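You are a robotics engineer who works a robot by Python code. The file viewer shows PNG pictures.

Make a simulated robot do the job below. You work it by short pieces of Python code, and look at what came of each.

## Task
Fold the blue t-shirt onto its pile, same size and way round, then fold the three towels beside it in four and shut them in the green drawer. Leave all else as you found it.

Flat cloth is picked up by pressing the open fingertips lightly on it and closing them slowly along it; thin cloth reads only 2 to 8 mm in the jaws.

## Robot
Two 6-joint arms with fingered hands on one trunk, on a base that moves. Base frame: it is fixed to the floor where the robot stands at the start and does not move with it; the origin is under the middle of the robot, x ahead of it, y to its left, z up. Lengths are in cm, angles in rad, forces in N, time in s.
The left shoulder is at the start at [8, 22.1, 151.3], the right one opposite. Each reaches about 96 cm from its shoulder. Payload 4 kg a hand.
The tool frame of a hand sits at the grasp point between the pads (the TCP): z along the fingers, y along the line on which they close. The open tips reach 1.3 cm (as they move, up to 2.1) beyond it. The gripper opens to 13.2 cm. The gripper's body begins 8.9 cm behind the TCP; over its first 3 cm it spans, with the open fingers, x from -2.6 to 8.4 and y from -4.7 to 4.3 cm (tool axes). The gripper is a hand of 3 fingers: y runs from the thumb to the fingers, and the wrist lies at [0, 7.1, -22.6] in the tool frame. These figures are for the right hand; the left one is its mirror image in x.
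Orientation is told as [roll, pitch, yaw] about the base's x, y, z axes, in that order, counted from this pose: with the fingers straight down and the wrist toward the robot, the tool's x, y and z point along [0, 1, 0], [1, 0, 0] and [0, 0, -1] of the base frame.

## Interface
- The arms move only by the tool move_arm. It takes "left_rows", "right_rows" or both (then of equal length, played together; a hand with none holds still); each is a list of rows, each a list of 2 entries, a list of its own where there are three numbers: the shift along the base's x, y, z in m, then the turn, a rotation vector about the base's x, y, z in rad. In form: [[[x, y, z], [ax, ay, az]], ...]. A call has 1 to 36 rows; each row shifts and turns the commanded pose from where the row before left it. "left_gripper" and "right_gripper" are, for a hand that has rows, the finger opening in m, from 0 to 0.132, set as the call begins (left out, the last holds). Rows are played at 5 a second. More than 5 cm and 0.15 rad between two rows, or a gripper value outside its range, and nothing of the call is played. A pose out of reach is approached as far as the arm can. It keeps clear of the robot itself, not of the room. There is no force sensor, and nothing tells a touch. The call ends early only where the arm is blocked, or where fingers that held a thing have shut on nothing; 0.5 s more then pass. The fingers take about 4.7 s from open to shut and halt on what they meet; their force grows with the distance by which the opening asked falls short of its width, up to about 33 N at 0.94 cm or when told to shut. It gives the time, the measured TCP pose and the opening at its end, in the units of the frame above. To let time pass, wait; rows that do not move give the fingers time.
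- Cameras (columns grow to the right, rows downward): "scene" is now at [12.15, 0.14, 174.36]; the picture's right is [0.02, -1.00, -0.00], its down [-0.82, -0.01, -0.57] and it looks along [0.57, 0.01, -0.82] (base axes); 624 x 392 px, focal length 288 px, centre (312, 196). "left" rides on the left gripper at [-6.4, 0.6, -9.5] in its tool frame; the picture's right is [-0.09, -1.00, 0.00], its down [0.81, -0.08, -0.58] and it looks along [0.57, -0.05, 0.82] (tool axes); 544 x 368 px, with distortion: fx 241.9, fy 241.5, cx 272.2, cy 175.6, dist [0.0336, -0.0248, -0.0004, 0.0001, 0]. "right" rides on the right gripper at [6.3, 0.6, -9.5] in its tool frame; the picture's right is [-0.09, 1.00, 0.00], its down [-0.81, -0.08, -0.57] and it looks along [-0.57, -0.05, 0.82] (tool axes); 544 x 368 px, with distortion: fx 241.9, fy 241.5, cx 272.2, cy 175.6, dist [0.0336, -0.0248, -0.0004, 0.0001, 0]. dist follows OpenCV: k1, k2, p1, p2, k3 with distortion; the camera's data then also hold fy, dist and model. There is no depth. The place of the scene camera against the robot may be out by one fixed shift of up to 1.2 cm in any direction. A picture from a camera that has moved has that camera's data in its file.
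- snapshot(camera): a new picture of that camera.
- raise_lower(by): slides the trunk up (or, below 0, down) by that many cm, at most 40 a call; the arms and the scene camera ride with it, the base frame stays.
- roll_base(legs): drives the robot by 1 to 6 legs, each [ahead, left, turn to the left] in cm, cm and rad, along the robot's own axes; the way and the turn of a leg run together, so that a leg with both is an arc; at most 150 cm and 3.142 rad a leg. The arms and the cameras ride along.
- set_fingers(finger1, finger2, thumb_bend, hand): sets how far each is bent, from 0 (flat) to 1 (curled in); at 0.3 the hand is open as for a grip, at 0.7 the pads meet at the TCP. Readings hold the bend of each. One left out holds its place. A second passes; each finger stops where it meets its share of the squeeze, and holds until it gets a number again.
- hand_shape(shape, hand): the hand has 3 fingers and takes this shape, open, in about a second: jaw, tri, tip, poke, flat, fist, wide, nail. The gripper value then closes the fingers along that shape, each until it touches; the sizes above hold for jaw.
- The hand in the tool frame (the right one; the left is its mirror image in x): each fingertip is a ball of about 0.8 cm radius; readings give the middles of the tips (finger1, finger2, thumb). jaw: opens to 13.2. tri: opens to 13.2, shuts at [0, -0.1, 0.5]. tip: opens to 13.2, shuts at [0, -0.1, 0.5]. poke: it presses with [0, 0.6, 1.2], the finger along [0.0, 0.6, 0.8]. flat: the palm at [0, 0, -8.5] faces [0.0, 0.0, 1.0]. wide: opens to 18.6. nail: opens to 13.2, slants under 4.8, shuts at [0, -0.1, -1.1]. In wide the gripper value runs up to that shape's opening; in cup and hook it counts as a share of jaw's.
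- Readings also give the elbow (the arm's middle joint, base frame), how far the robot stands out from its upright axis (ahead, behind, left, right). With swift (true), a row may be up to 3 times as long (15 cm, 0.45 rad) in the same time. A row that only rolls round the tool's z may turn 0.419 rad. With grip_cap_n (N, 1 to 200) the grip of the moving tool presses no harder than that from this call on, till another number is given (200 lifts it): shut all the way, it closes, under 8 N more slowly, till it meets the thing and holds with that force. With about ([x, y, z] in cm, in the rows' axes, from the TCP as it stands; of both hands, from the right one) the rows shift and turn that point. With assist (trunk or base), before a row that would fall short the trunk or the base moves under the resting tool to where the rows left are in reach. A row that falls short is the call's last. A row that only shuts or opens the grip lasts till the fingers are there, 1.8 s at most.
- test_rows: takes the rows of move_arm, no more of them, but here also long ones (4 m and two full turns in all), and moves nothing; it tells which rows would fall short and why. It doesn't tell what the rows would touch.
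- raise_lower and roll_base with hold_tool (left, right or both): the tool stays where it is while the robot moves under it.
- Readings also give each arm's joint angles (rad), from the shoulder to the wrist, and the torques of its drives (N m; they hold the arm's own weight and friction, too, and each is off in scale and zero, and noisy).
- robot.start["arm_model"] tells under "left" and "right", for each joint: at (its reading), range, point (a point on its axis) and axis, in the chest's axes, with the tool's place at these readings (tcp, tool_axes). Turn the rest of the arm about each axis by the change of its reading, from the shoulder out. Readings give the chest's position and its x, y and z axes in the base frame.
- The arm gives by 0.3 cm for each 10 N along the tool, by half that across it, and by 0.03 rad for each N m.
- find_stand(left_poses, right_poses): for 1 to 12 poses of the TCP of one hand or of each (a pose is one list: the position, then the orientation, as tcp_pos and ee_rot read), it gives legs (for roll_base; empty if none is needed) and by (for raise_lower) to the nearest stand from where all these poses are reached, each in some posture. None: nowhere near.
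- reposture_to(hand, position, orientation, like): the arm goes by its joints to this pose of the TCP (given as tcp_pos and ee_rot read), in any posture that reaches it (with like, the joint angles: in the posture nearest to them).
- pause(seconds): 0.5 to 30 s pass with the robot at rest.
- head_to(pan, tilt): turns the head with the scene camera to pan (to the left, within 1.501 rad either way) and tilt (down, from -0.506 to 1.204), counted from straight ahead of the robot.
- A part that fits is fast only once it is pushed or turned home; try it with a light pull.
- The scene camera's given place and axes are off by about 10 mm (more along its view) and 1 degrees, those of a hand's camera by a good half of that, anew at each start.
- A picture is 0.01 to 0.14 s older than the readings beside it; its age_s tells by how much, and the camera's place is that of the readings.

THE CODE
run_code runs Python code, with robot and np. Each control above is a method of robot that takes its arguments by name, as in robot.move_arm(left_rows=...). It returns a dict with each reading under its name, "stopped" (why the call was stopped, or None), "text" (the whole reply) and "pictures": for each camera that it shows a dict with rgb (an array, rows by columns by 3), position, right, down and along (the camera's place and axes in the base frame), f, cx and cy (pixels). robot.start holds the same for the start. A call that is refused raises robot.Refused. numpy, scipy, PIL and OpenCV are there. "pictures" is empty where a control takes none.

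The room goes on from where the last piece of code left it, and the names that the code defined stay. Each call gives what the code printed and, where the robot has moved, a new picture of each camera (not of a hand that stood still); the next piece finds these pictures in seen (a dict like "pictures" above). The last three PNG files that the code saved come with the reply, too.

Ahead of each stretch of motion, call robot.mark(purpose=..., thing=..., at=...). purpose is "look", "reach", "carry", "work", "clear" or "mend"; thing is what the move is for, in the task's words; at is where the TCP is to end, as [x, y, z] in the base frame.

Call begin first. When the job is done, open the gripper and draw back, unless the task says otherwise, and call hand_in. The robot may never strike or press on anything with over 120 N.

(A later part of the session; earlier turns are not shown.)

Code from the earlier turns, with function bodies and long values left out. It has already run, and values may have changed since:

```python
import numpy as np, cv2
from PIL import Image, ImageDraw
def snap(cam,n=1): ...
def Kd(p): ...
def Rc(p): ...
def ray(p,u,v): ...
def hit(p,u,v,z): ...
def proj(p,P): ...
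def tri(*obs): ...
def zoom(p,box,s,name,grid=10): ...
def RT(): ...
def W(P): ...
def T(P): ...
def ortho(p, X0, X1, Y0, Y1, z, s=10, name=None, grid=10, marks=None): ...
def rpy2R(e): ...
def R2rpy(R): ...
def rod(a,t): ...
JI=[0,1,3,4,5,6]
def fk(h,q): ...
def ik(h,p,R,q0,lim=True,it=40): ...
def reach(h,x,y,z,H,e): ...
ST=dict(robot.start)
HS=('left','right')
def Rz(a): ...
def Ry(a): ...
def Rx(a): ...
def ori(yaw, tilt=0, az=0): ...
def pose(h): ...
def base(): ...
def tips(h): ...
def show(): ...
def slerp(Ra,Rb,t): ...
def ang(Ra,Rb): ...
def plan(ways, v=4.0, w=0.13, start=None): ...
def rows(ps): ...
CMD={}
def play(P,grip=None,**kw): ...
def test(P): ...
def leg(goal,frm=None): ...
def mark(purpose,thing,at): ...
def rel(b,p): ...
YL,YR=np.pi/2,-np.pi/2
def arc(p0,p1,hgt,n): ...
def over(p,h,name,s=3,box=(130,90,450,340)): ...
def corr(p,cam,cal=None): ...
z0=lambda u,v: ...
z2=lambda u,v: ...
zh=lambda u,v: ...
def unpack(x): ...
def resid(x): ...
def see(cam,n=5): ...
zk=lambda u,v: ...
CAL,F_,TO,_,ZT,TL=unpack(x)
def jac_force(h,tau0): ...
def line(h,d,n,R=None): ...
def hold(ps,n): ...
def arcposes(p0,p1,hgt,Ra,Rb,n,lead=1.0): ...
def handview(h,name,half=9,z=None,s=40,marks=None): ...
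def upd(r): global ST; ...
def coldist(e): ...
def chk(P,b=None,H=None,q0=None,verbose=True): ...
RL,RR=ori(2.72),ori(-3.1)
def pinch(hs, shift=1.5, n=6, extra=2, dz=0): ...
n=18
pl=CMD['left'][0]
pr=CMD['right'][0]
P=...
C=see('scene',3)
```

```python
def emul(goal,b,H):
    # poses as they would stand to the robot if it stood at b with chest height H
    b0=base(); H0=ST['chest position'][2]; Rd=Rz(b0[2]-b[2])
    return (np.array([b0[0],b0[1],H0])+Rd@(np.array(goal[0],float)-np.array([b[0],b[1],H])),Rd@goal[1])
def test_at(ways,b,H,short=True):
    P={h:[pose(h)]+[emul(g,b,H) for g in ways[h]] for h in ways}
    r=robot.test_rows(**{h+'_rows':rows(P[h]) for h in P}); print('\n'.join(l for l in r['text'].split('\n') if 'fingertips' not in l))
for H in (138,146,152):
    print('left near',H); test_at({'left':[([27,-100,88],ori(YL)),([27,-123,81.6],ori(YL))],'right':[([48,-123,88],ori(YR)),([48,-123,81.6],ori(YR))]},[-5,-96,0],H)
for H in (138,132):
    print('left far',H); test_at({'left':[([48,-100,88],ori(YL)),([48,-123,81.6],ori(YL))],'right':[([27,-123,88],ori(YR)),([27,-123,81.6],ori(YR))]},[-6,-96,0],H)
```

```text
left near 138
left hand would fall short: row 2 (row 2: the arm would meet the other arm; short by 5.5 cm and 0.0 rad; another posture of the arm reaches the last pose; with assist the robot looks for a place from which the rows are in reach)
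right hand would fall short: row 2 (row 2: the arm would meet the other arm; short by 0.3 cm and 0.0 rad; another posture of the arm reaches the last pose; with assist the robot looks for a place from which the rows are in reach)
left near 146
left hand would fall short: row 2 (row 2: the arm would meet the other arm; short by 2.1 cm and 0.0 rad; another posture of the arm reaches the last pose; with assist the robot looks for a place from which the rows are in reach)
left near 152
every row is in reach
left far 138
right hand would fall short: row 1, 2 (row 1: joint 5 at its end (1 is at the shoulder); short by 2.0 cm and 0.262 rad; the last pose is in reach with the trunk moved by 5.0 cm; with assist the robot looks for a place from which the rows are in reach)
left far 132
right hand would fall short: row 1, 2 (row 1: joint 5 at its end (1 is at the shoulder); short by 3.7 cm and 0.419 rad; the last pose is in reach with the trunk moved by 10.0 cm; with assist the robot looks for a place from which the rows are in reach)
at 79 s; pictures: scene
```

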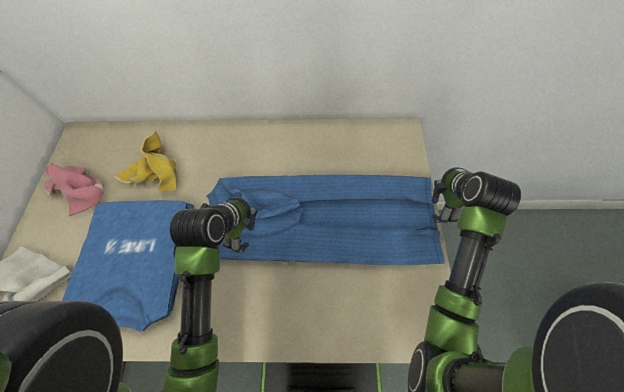

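```python
mark('reach','blue t-shirt',[27.3,-122.5,81.7])
upd(robot.raise_lower(by=14,hold_tool='both')); upd(robot.roll_base(legs=[leg([-4,-95.3,0])])); show()
P=plan({'left':[([28,-112,87],ori(YL+.15)),([27.3,-122.3,84],ori(YL))],'right':[([47,-124,87],ori(YR-.15)),([47.3,-122.8,84],ori(YR))]},v=[4,3])
chk(P); test(P)
```

```text
STOPPED: stopped in leg 1: the robot was blocked; the commanded pose is now the measured one
  !! stopped in leg 1: the robot was blocked; the commanded pose is now the measured one
left [ 31.61 -74.7   88.13] rpy [-0.   -0.    2.72] w 3.0 q [ 0.01 -0.43  1.95  0.35 -0.89  2.58]
right [  39.03 -125.89   87.66] rpy [-0.   0.  -3.1] w 2.95 q [ 0.34 -0.21  1.76  0.31 -0.92  2.65]
base [ -4.4  -94.02  -0.01] H 152.15 t 84.6
  left err 0.00 margin 0.25 (j6) maxstep 0.15 elbow z 114 col 10.0 bad [] q end [-1.07  0.37  0.96  0.47 -0.75  2.39]
  right err 0.00 margin 0.35 (j6) maxstep 0.16 elbow z 114 col 12.5 bad [] q end [ 0.3   0.26  1.12  0.66 -1.61  1.21]
every row is in reach
left fingertips at the last pose, as now bent (base frame): [[93.4, -97.0, 83.5], [91.0, -96.6, 83.5], [91.5, -101.4, 83.6]]
right fingertips at the last pose, as now bent (base frame): [[112.3, -105.3, 83.6], [109.9, -104.9, 83.5], [111.8, -100.4, 83.7]]
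at 85 s; pictures: scene, right, left
```

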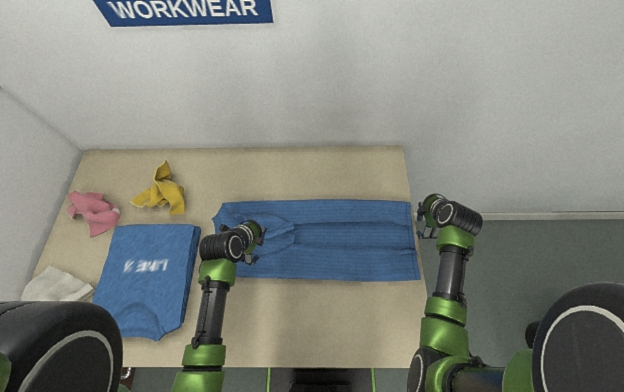

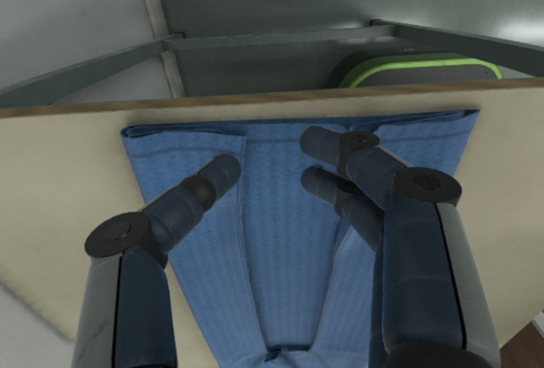

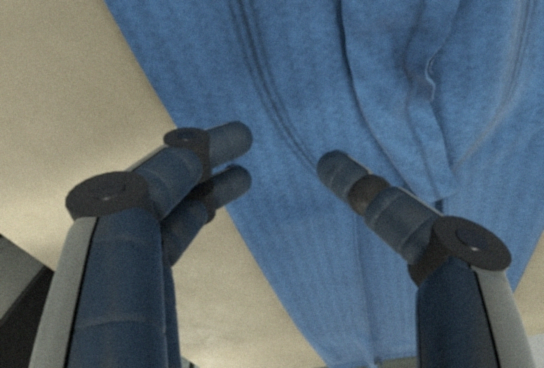

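```python
print(ST['text'])
C=see('scene',3); ortho(C,-10,80,-135,5,ZT,11,'a.png',5)
Rr=see('right',3); Image.fromarray((255*(Rr['rgb'][:130]/255.)**.6).astype(np.uint8)).resize((544*3,390),Image.BICUBIC).save('b.png')
print([T(hit(Rr,u,v,z)) for u,v,z in ((375,22,0),(440,56,28),(490,60,28))])
```

```text
time: 84.6
left_tcp_pos: [103.7, -52.88, 88.13]
left_ee_rot: [-0.002, -0.005, 2.559]
left_width: 3.0
left_shape: tip
left_bend: [0.61, 0.61, 0.61]
left_fingertips: [[-1.23, 2.3, 0.46], [1.19, 2.26, 0.48], [0.02, -2.37, 0.42]]
left_joint angles: [0.007, -0.435, 0.0, 1.946, 0.347, -0.894, 2.581]
left_joint torques: [0.28, 1.2, 0.0, 7.03, 0.12, 0.38, 0.09]
left_elbow: [64.2, -43.6, 116.5]
right_tcp_pos: [102.92, -104.59, 87.66]
right_ee_rot: [-0.003, 0.0, 3.023]
right_width: 2.95
right_shape: tip
right_bend: [0.61, 0.61, 0.61]
right_fingertips: [[1.08, 2.32, 0.49], [-1.22, 2.3, 0.6], [-0.02, -2.43, 0.45]]
right_joint angles: [0.34, -0.206, 0.0, 1.761, 0.311, -0.916, 2.651]
right_joint torques: [-0.45, 5.63, 0.81, 6.81, 0.04, 0.35, 0.23]
right_elbow: [65.8, -87.2, 114.7]
trunk travel left (down, up): [-77.4, 6.6]
robot x, y, heading: [65.09, -66.25, -0.165]
stands out: [50.0, 29.0, 29.0, 41.0]
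chest position: [65.16, -66.31, 152.15]
chest axes: [[0.987, -0.1607, -0.002], [0.1607, 0.987, 0.0016], [0.0017, -0.0019, 1.0]]
head pan, tilt: [0.0, 1.1]
stopped in leg 1: the robot was blocked; the commanded pose is now the measured one
[array([   3.3 , -124.98,    0.  ]), array([  -4.97, -118.57,   28.  ]), array([ -18.65, -116.89,   28.  ])]
at 85 s; pictures: a.png, b.png
```

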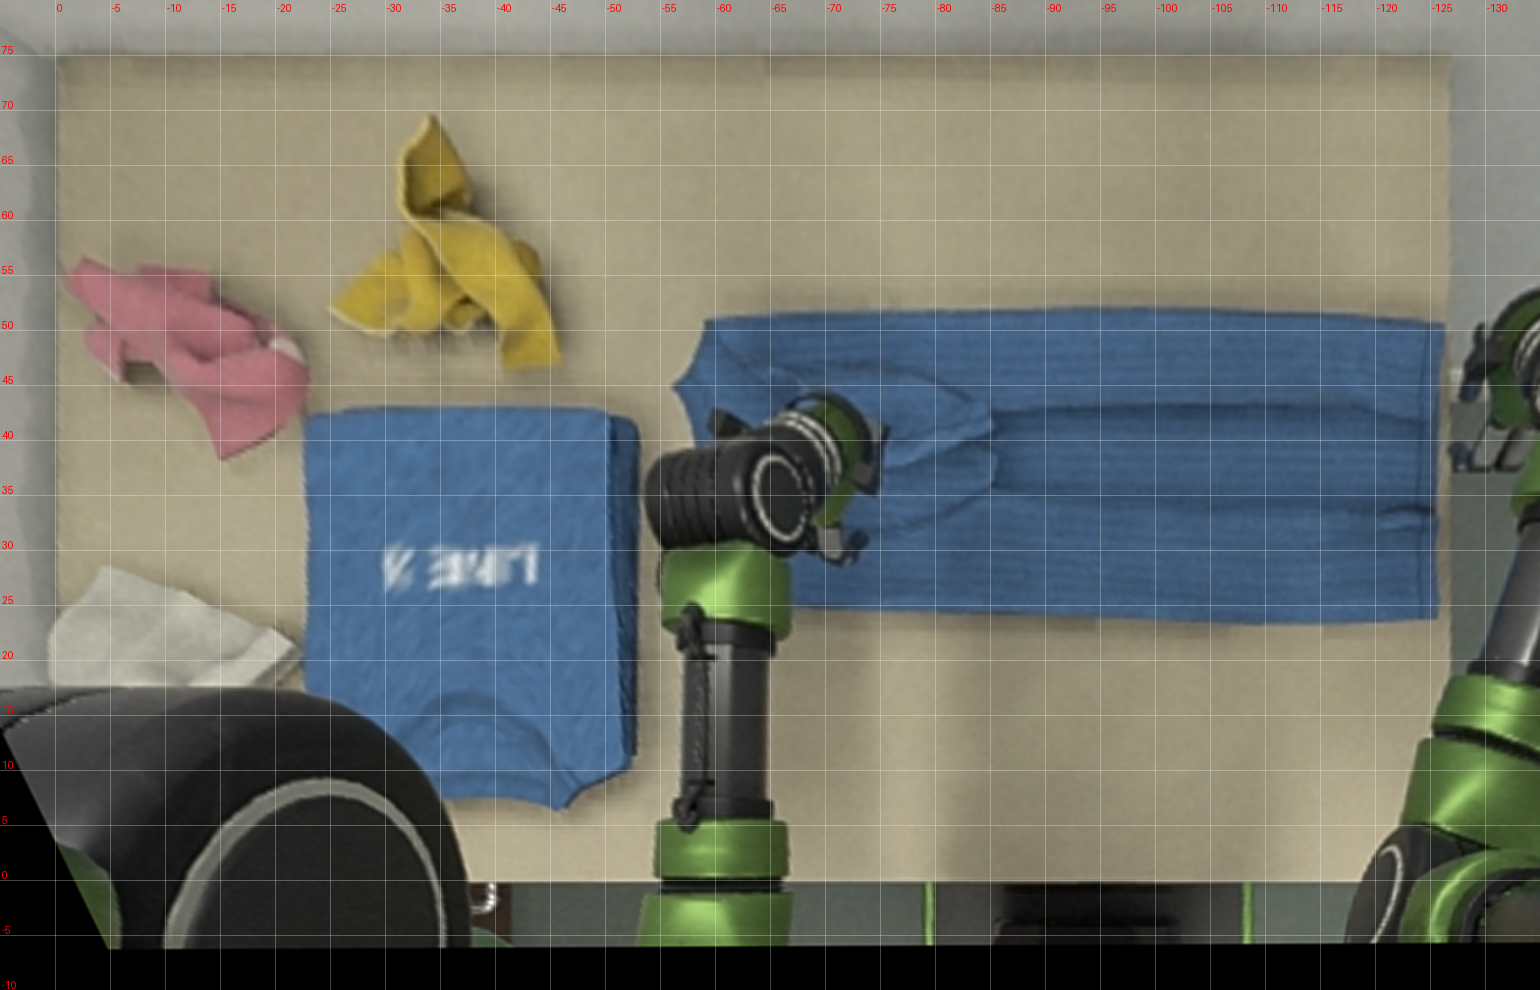

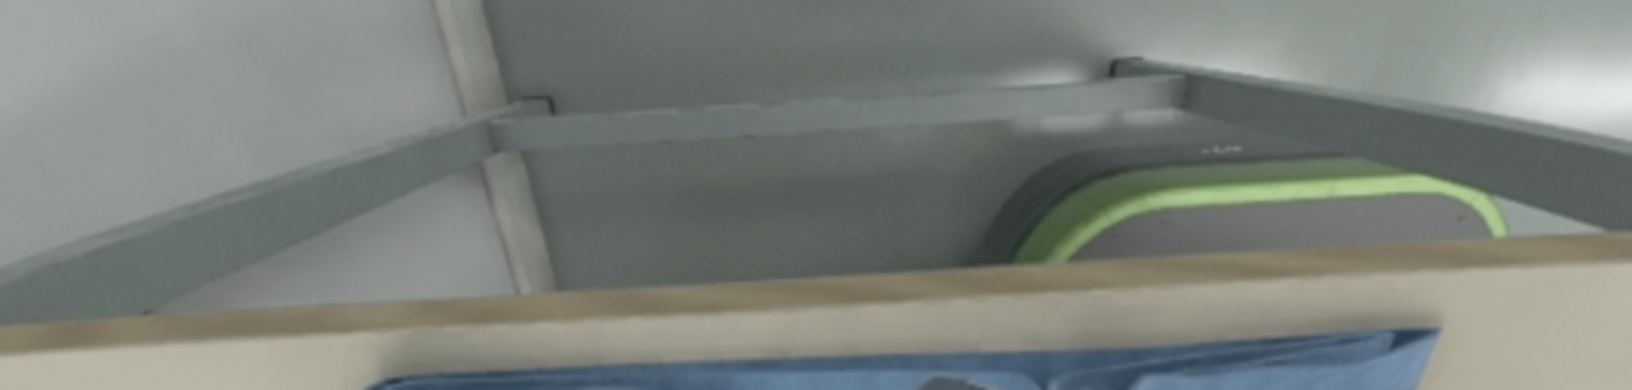

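```python
play(P,{'left':3.5,'right':3.5}); show()
handview('left','a.png');handview('right','b.png');
```

```text
left [  27.22 -122.21   83.99] rpy [0.   0.   1.57] w 3.48 q [-1.07  0.36  0.96  0.47 -0.75  2.39]
right [  47.17 -122.74   84.1 ] rpy [-0.    0.   -1.57] w 3.43 q [ 0.3   0.25  1.14  0.66 -1.62  1.22]
base [ -4.4  -94.02  -0.01] H 152.15 t 88.3
at 88 s; pictures: scene, right, left, a.png, b.png
```

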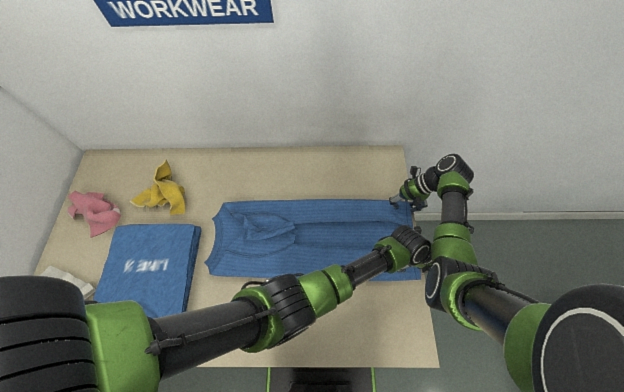

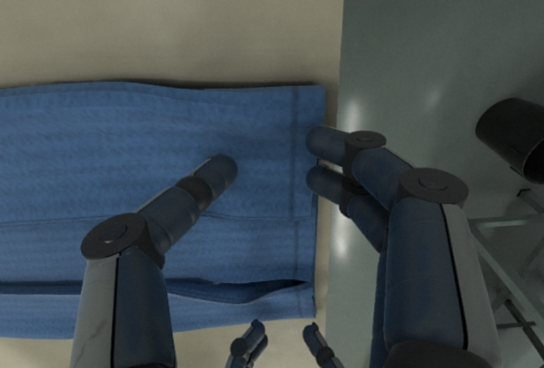

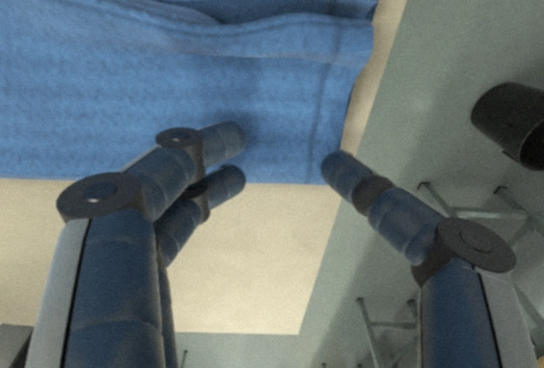

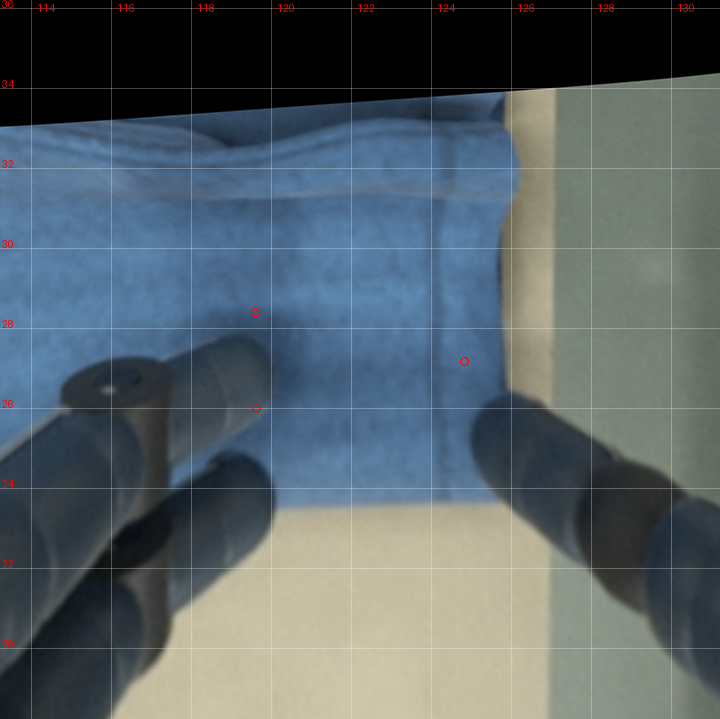

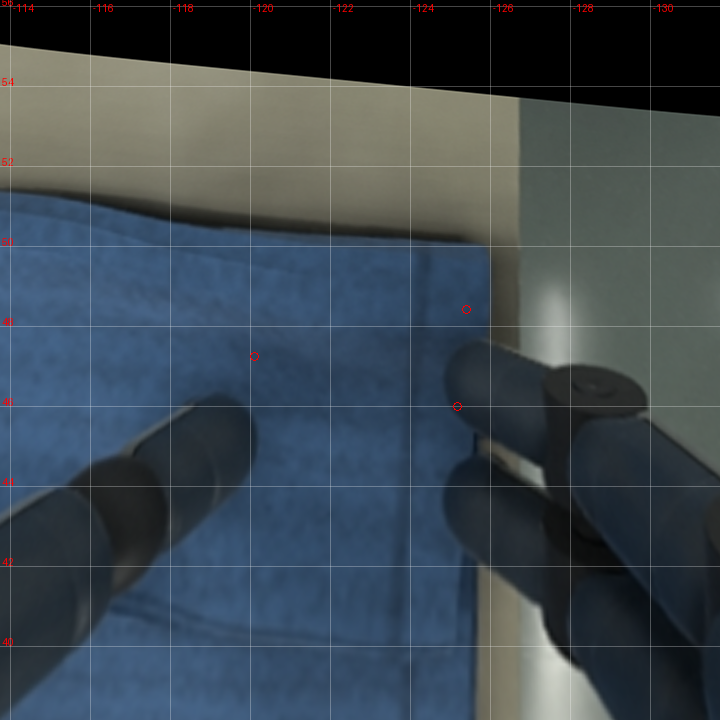

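```python
tau0={h:np.array(ST[h+'_joint torques']) for h in HS}
P=plan({'left':[([27.1,-122.6,81.35],ori(YL))],'right':[([47.1,-122.6,81.35],ori(YR))]},v=.7); play(P)
for h in HS: print(pose(h)[0],jac_force(h,tau0[h]))
pinch(HS,{'left':-1.7,'right':1.7},n=7,extra=1); show()
def closeup(name='b.png'):
    R4=see('right',1);L4=see('left',1)
    Image.fromarray(np.hstack([L4['rgb'][50:270,170:390],R4['rgb'][50:270,170:390]])).resize((1320,660),Image.BICUBIC).save(name)
closeup()
```

```text
[  27.14 -122.74   81.8 ] [0.11 1.04 9.6 ]
[  47.18 -122.68   81.78] [-2.68 -2.07 12.49]
left [  27.27 -121.18   81.83] rpy [-0.    0.01  1.57] w 0.02 q [-1.05  0.37  0.89  0.53 -0.69  2.31]
right [  47.3  -120.95   81.7 ] rpy [ 0.01 -0.   -1.57] w 0.79 q [ 0.26  0.26  1.05  0.67 -1.53  1.2 ]
base [ -4.41 -94.01  -0.01] H 152.15 t 92.1
at 92 s; pictures: scene, right, left, b.png
```

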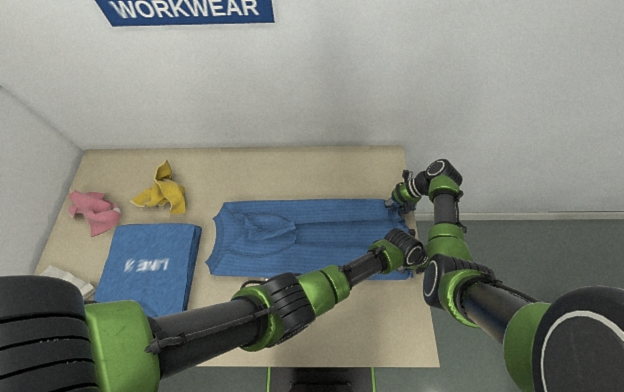

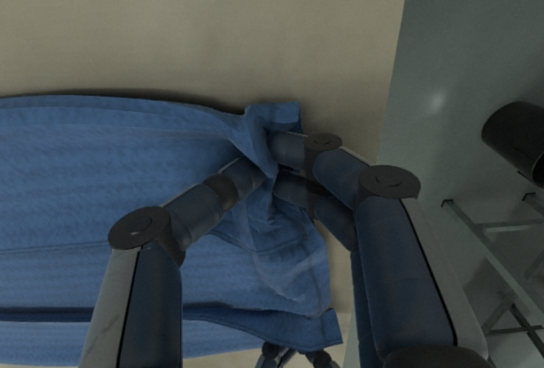

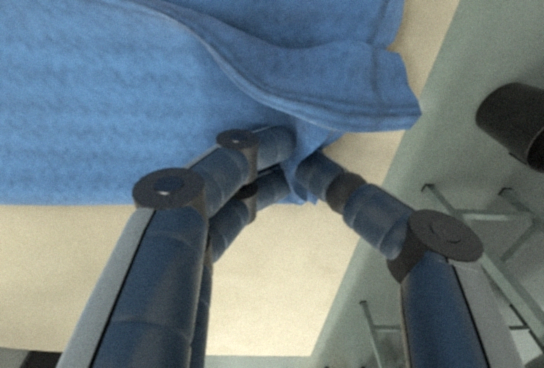

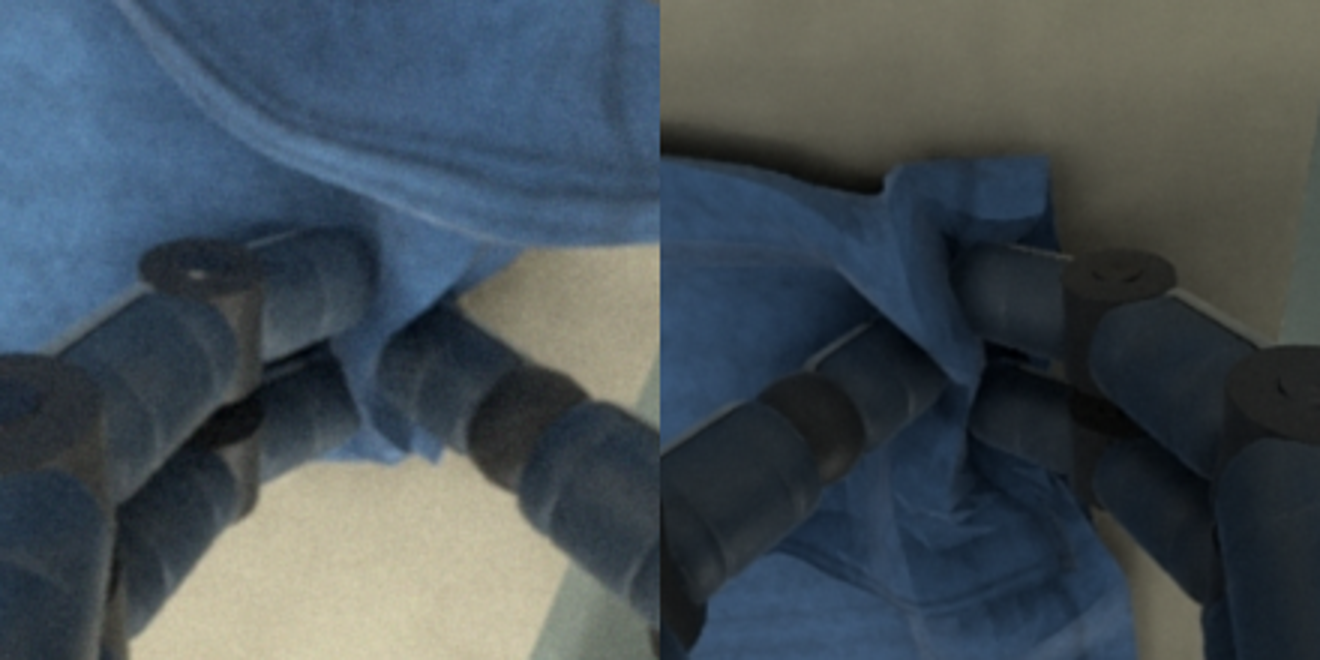

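```python
AZ=-np.pi/2
def q_arc(p0,dy,hg,n,a1=np.pi/2):
    return [np.array(p0)+[0,dy*(1-np.cos(a)),hg*np.sin(a)] for a in np.linspace(0,a1,n+1)]
n=9
P={'left':[(p,ori(YL,.25*i/n,AZ)) for i,p in enumerate(q_arc(CMD['left'][0],18,15,n))],'right':[(p,ori(YR,.25*i/n,AZ)) for i,p in enumerate(q_arc(CMD['right'][0],18,15,n))]}
chk(P); test(P)
mark('work','blue t-shirt',[27.3,-65,84])
play(P); show()
```

```text
left err 0.01 margin 0.60 (j6) maxstep 0.17 elbow z 114 col 15.7 bad [] q end [-0.66 -0.22  1.95  0.77 -1.15  2.13]
  right err 0.01 margin 0.30 (j5) maxstep 0.14 elbow z 116 col 23.8 bad [] q end [-0.27  0.2   1.59  0.43 -1.66  1.9 ]
every row is in reach
left fingertips at the last pose, as now bent (base frame): [[96.0, -80.0, 95.8], [93.6, -79.7, 95.9], [94.6, -81.3, 96.4]]
right fingertips at the last pose, as now bent (base frame): [[115.6, -84.0, 96.1], [113.2, -83.7, 96.2], [114.7, -82.2, 95.9]]
left [  27.13 -102.92   96.43] rpy [-0.    0.25  1.57] w 0.0 q [-0.67 -0.22  1.95  0.77 -1.16  2.13]
right [  47.15 -102.86   96.35] rpy [ 0.   -0.25 -1.57] w 0.74 q [-0.27  0.2   1.6   0.43 -1.66  1.91]
base [ -4.4  -94.02  -0.01] H 152.15 t 94.8
at 95 s; pictures: scene, right, left
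```

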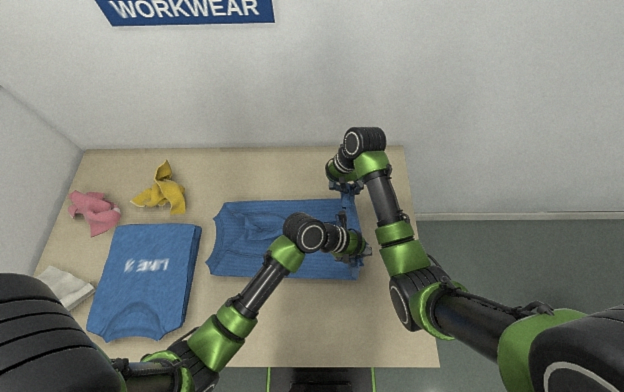

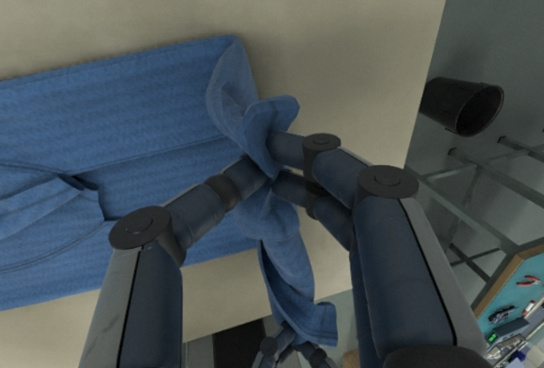

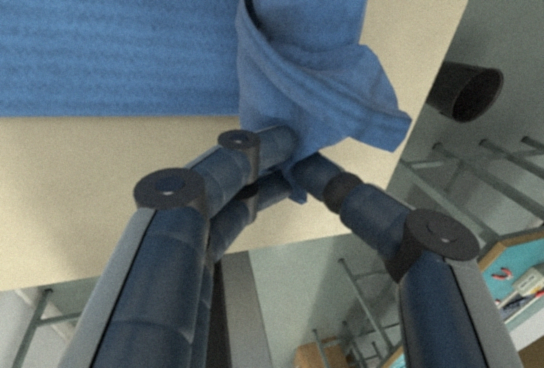

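```python
qn={h:np.array(ST[h+'_joint angles'])[JI] for h in HS}
def lift_path(c0,c1,half,yl,yr,n=20,tmax=.9):
    P={'left':[],'right':[]}
    for i in range(n+1):
        t=i/n; c=np.array(c0,float)+(np.array(c1,float)-c0)*np.array([t,t,np.sin(t*np.pi/2)]); a=-np.pi/2*np.clip((t-.3)/.7,0,1); tl=tmax*min(1,t*1.3)
        for h,sg,y in (('left',-1,yl),('right',1,yr)): P[h].append((c+Rz(a)@np.array([sg*half,0,0]),Rz(a)@ori(y,tl,np.pi/2)))
    return P
for b in ([-4.5,-68,0],[-4.5,-72,0],[-7,-70,0]):
    print(b)
    r=chk({'left':[([27,-65,84],ori(YL,.5,AZ))],'right':[([47,-65,84],ori(YR,.5,AZ))]},b,152,qn)
    for yr in (YR,YL):
        q0={'left':qn['left'],'right':qn['right'] if yr<0 else [-.6,.4,1,-.8,-1.6,-.5]}
        chk(lift_path([37.5,-61.5,82],[43,-68,120],10,YL,yr),b,152,q0)
```

```text
[-4.5, -68, 0]
  left err 0.00 margin 0.63 (j5) maxstep 0.00 elbow z 115 col 11.9 bad [] q end [-0.09 -0.3   1.54  1.24 -1.37  1.29]
  right err 0.00 margin 0.74 (j3) maxstep 0.00 elbow z 121 col 29.9 bad [] q end [-0.6   0.49  0.78  0.18 -1.17  2.11]
  left err 13.05 margin 0.00 (j5) maxstep 0.17 elbow z 114 col 13.7 bad [9, 10, 11, 12, 13, 14, 15, 16, 17, 18, 19, 20] q end [-0.44  0.04  2.49 -0.12 -2.01  0.35]
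  right err 23.69 margin 0.00 (j6) maxstep 0.47 elbow z 114 col 12.3 bad [17, 18, 19, 20] q end [-0.67 -0.31  2.49 -0.97 -0.85  3.  ]
  left err 13.05 margin 0.00 (j5) maxstep 0.17 elbow z 114 col 13.7 bad [9, 10, 11, 12, 13, 14, 15, 16, 17, 18, 19, 20] q end [-0.44  0.04  2.49 -0.12 -2.01  0.35]
  right err 11.36 margin 0.00 (j5) maxstep 0.31 elbow z 115 col 18.9 bad [0, 7, 8, 9, 10, 11, 12, 13, 14, 15, 16, 17, 18, 19, 20] q end [-0.43  0.04  2.49 -0.12 -2.01  0.35]
[-4.5, -72, 0]
  left err 0.02 margin 0.48 (j5) maxstep 0.00 elbow z 115 col 10.7 bad [] q end [ 0.08 -0.3   1.54  1.19 -1.52  1.23]
  right err 0.00 margin 0.52 (j3) maxstep 0.00 elbow z 124 col 32.1 bad [] q end [-0.66  0.62  0.55  0.18 -1.06  2.15]
  left err 12.78 margin 0.00 (j5) maxstep 0.17 elbow z 114 col 12.4 bad [9, 10, 11, 12, 13, 14, 15, 16, 17, 18, 19, 20] q end [-0.3   0.    2.53 -0.08 -2.01  0.24]
  right err 24.85 margin 0.00 (j6) maxstep 0.46 elbow z 114 col 13.5 bad [17, 18, 19, 20] q end [-0.81 -0.22  2.42 -1.08 -0.96  3.  ]
  left err 12.78 margin 0.00 (j5) maxstep 0.17 elbow z 114 col 12.4 bad [9, 10, 11, 12, 13, 14, 15, 16, 17, 18, 19, 20] q end [-0.3   0.    2.53 -0.08 -2.01  0.24]
  right err 82.93 margin 0.00 (j6) maxstep 3.55 elbow z 123 col 35.0 bad [0, 1, 2, 3, 4, 5, 6, 7, 8, 9, 10, 11, 12, 13, 14, 15, 16, 17, 18, 19, 20] q end [ 0.06  1.18  0.9  -1.02 -2.01  3.  ]
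[-7, -70, 0]
  left err 0.01 margin 0.55 (j5) maxstep 0.00 elbow z 115 col 12.4 bad [] q end [-0.   -0.24  1.49  1.22 -1.45  1.27]
  right err 0.02 margin 0.39 (j3) maxstep 0.00 elbow z 126 col 34.5 bad [] q end [-0.6   0.69  0.43  0.19 -1.01  2.08]
  left err 12.38 margin 0.00 (j5) maxstep 0.17 elbow z 114 col 13.4 bad [9, 10, 11, 12, 13, 14, 15, 16, 17, 18, 19, 20] q end [-0.34  0.07  2.44 -0.09 -2.01  0.27]
  right err 23.19 margin 0.00 (j6) maxstep 0.42 elbow z 114 col 13.4 bad [17, 18, 19, 20] q end [-0.67 -0.22  2.41 -0.96 -0.86  3.  ]
  left err 12.38 margin 0.00 (j5) maxstep 0.17 elbow z 114 col 13.4 bad [9, 10, 11, 12, 13, 14, 15, 16, 17, 18, 19, 20] q end [-0.34  0.07  2.44 -0.09 -2.01  0.27]
  right err 80.89 margin 0.00 (j5) maxstep 3.75 elbow z 123 col 35.8 bad [0, 1, 2, 3, 4, 5, 6, 7, 8, 9, 10, 11, 12, 13, 14, 15, 16, 17, 18, 19, 20] q end [ 0.1   1.1   1.04 -0.91 -2.01  3.  ]
at 95 s; pictures: none, as the robot has not moved
```

```python
upd(robot.roll_base(legs=[leg([-4.6,-68,0])])); show()
n=8; P={}
for h,X,y in (('left',28.0,YL),('right',47.9,YR)):
    p0,Ra=pose(h); p1=np.array([X,-67,85.0]); 
    P[h]=[(p0+(p1-p0)*np.array([i/n,np.sin(i/n*np.pi/2),1-np.cos(i/n*np.pi/2)]),slerp(Ra,ori(y,.55,AZ),i/n)) for i in range(n+1)]
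chk(P); test(P); play(P); show()
C=see('scene',2); ortho(C,15,65,-112,-45,ZT+1,18,'a.png',5)
```

```text
left [ 26.87 -76.37  96.42] rpy [-0.    0.25  1.57] w 0.0 q [-0.67 -0.22  1.95  0.77 -1.16  2.13]
right [ 46.84 -76.15  96.35] rpy [ 0.   -0.25 -1.56] w 0.74 q [-0.27  0.19  1.6   0.43 -1.66  1.91]
base [ -4.85 -67.42   0.  ] H 152.15 t 97.9
  left err 0.00 margin 0.61 (j3) maxstep 0.11 elbow z 115 col 12.7 bad [] q end [-0.16 -0.26  1.51  1.31 -1.33  1.31]
  right err 0.01 margin 0.35 (j5) maxstep 0.17 elbow z 116 col 24.2 bad [] q end [-0.56  0.49  0.8   0.13 -1.22  2.09]
every row is in reach
left fingertips at the last pose, as now bent (base frame): [[102.5, -45.0, 84.4], [100.1, -44.7, 84.5], [101.1, -45.9, 85.3]]
right fingertips at the last pose, as now bent (base frame): [[122.0, -48.9, 85.0], [119.6, -48.5, 85.0], [121.1, -47.3, 84.3]]
left [ 27.96 -67.13  85.02] rpy [-0.    0.55  1.57] w 0.0 q [-0.16 -0.27  1.52  1.3  -1.33  1.31]
right [ 47.85 -67.09  85.  ] rpy [ 0.   -0.55 -1.57] w 0.72 q [-0.56  0.48  0.83  0.13 -1.22  2.1 ]
base [ -4.85 -67.43   0.  ] H 152.15 t 100.2
at 100 s; pictures: scene, right, left, a.png
```

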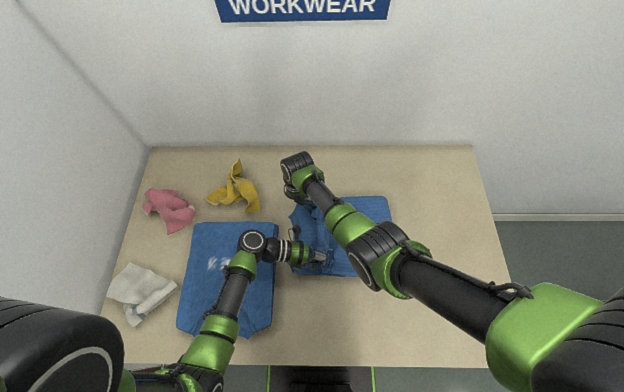

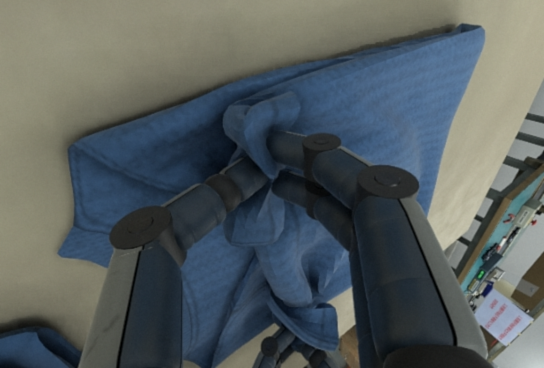

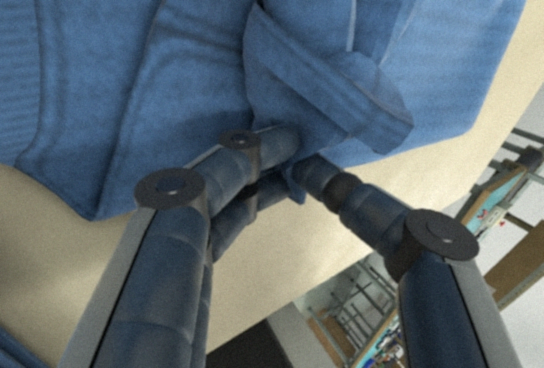

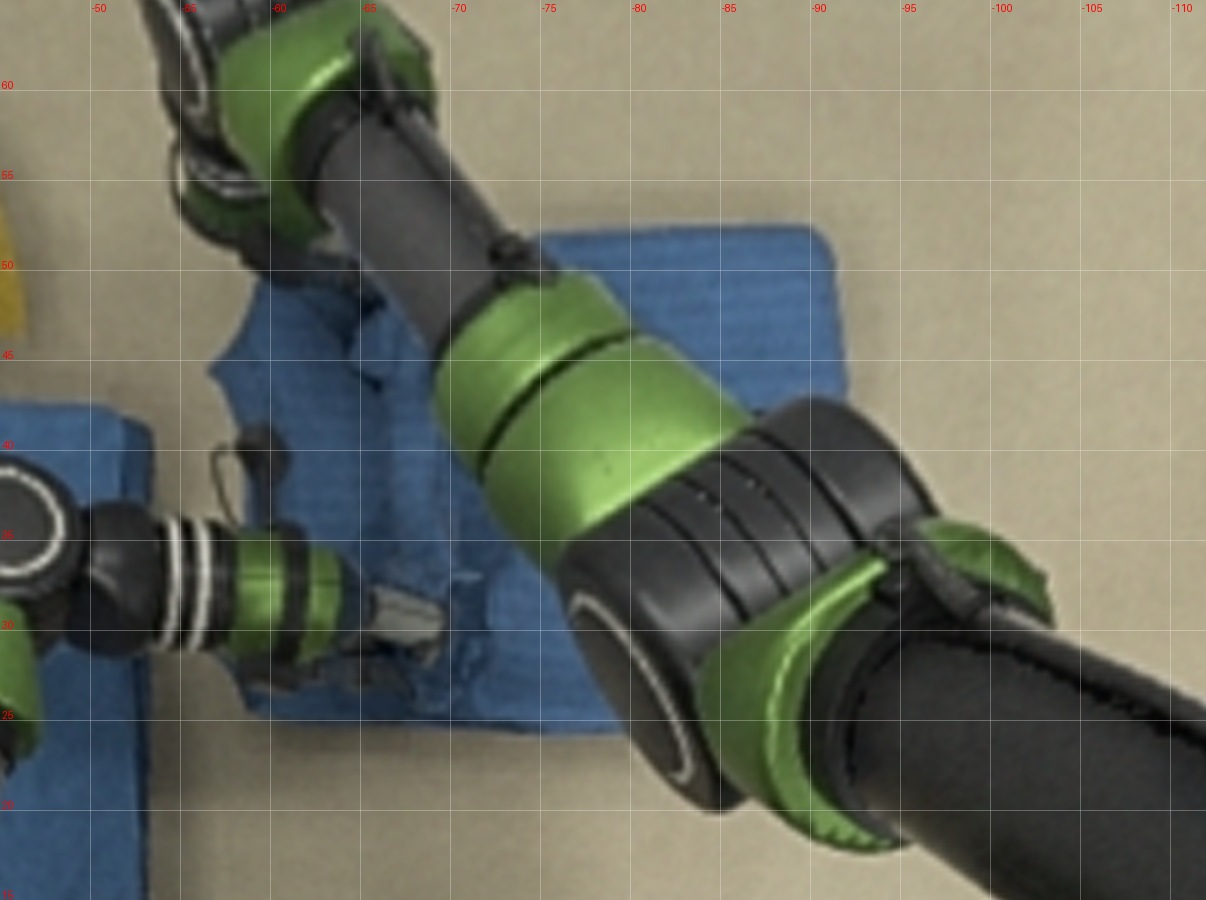

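```python
play({h:line(h,[.1,.7,-1.3],2) for h in HS})
mark('clear','blue t-shirt',[28,-60,87])
play({h:line(h,[0,1.5,0],6) for h in HS},{'left':3.5,'right':3.5})
pl=CMD['left'][0];pr=CMD['right'][0]
P=plan({'left':[([pl[0],-61.5,83.3],ori(YL,.2,AZ)),([pl[0],-57.5,83.2],ori(YL,.1,AZ)),([pl[0],-58,87],ori(YL))],'right':[([pr[0],-61.5,83.3],ori(YR,.2,AZ)),([pr[0],-57.5,83.2],ori(YR,.1,AZ)),([pr[0],-58,87],ori(YR))]},v=[1.3,1.5,2],start=CMD)
chk(P); test(P); play(P); show()
C=see('scene',3); ortho(C,15,65,-112,-45,ZT+1,18,'a.png',5)
Image.fromarray(np.hstack([see('left',2)['rgb'],see('right',2)['rgb']])).resize((1632,552),Image.BICUBIC).save('b.png')
```

```text
left err 0.00 margin 0.61 (j5) maxstep 0.13 elbow z 115 col 12.1 bad [] q end [-0.22 -0.32  1.83  0.69 -1.38  1.7 ]
  right err 0.01 margin 0.56 (j3) maxstep 0.15 elbow z 119 col 28.3 bad [] q end [-0.49  0.4   1.    0.68 -1.12  1.85]
every row is in reach
left fingertips at the last pose, as now bent (base frame): [[104.4, -33.6, 86.5], [102.0, -33.3, 86.5], [102.4, -38.5, 86.6]]
right fingertips at the last pose, as now bent (base frame): [[123.2, -41.8, 86.5], [120.8, -41.5, 86.5], [122.9, -36.4, 86.6]]
left [ 28.07 -58.    86.98] rpy [0.   0.   1.57] w 3.46 q [-0.22 -0.33  1.84  0.7  -1.39  1.7 ]
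right [ 47.93 -58.15  87.05] rpy [ 0.   -0.   -1.57] w 3.46 q [-0.5   0.39  1.03  0.67 -1.13  1.86]
base [ -4.85 -67.43   0.  ] H 152.15 t 106.7
at 107 s; pictures: scene, right, left, a.png, b.png
```

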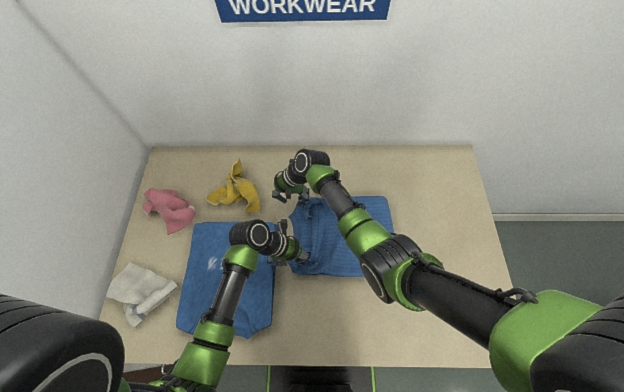

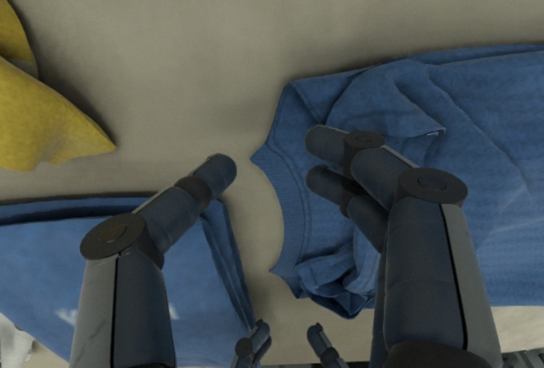

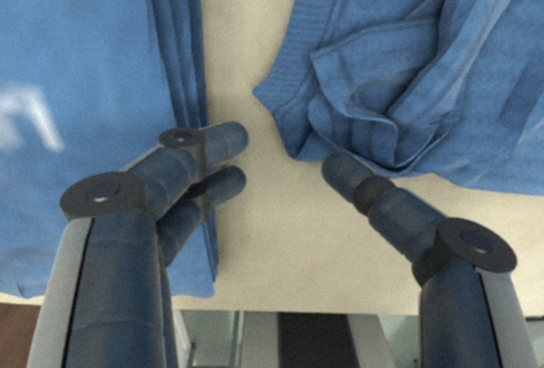

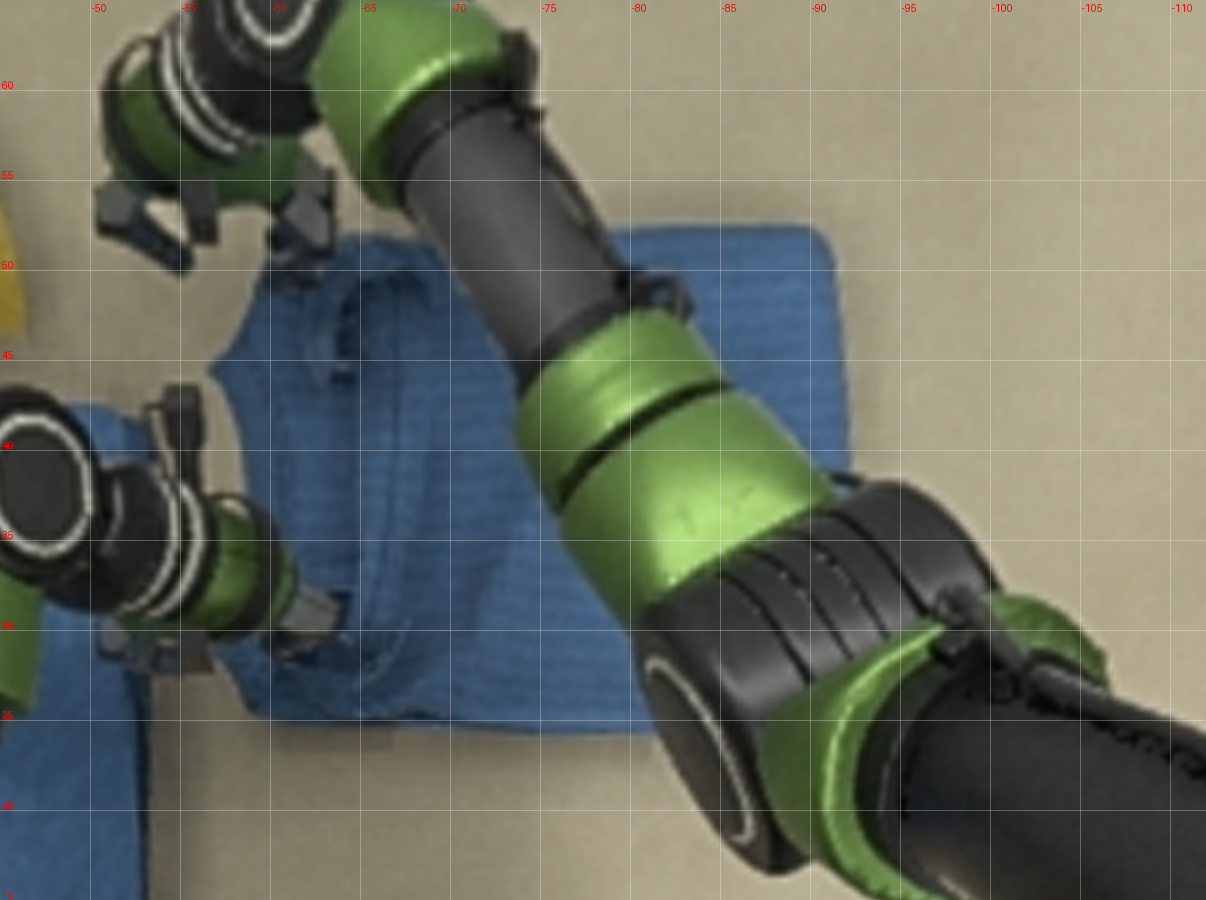

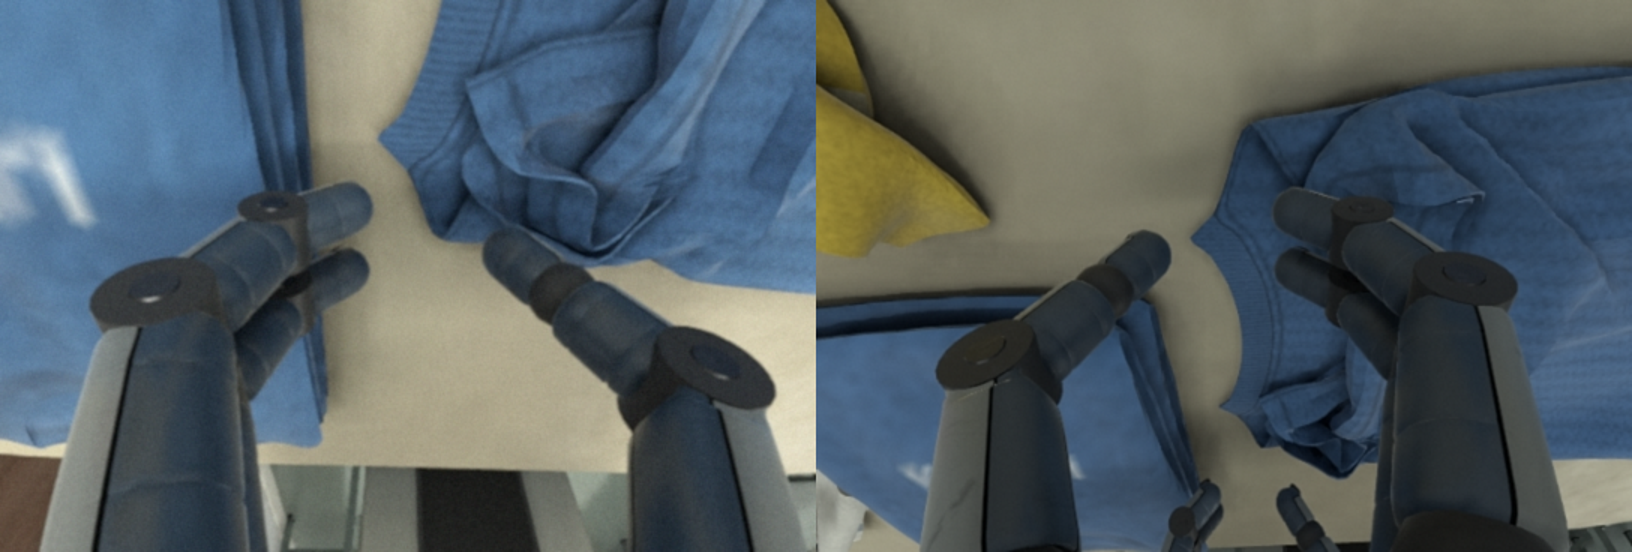

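```python
Ll=see('left',4);Rr=see('right',4)
def gam(p,g=.75):
    q=dict(p); q['rgb']=(255*(p['rgb']/255.)**g).astype(np.uint8); return q
zoom(gam(Rr,.65),(230,30,544,368),4,'a.png',20); zoom(Ll,(230,0,544,230),4,'b.png',20)
C=see('scene',6); zoom(gam(C),(275,180,405,290),10,'c.png',10)
```

```text
at 107 s; pictures: a.png, b.png, c.png
```

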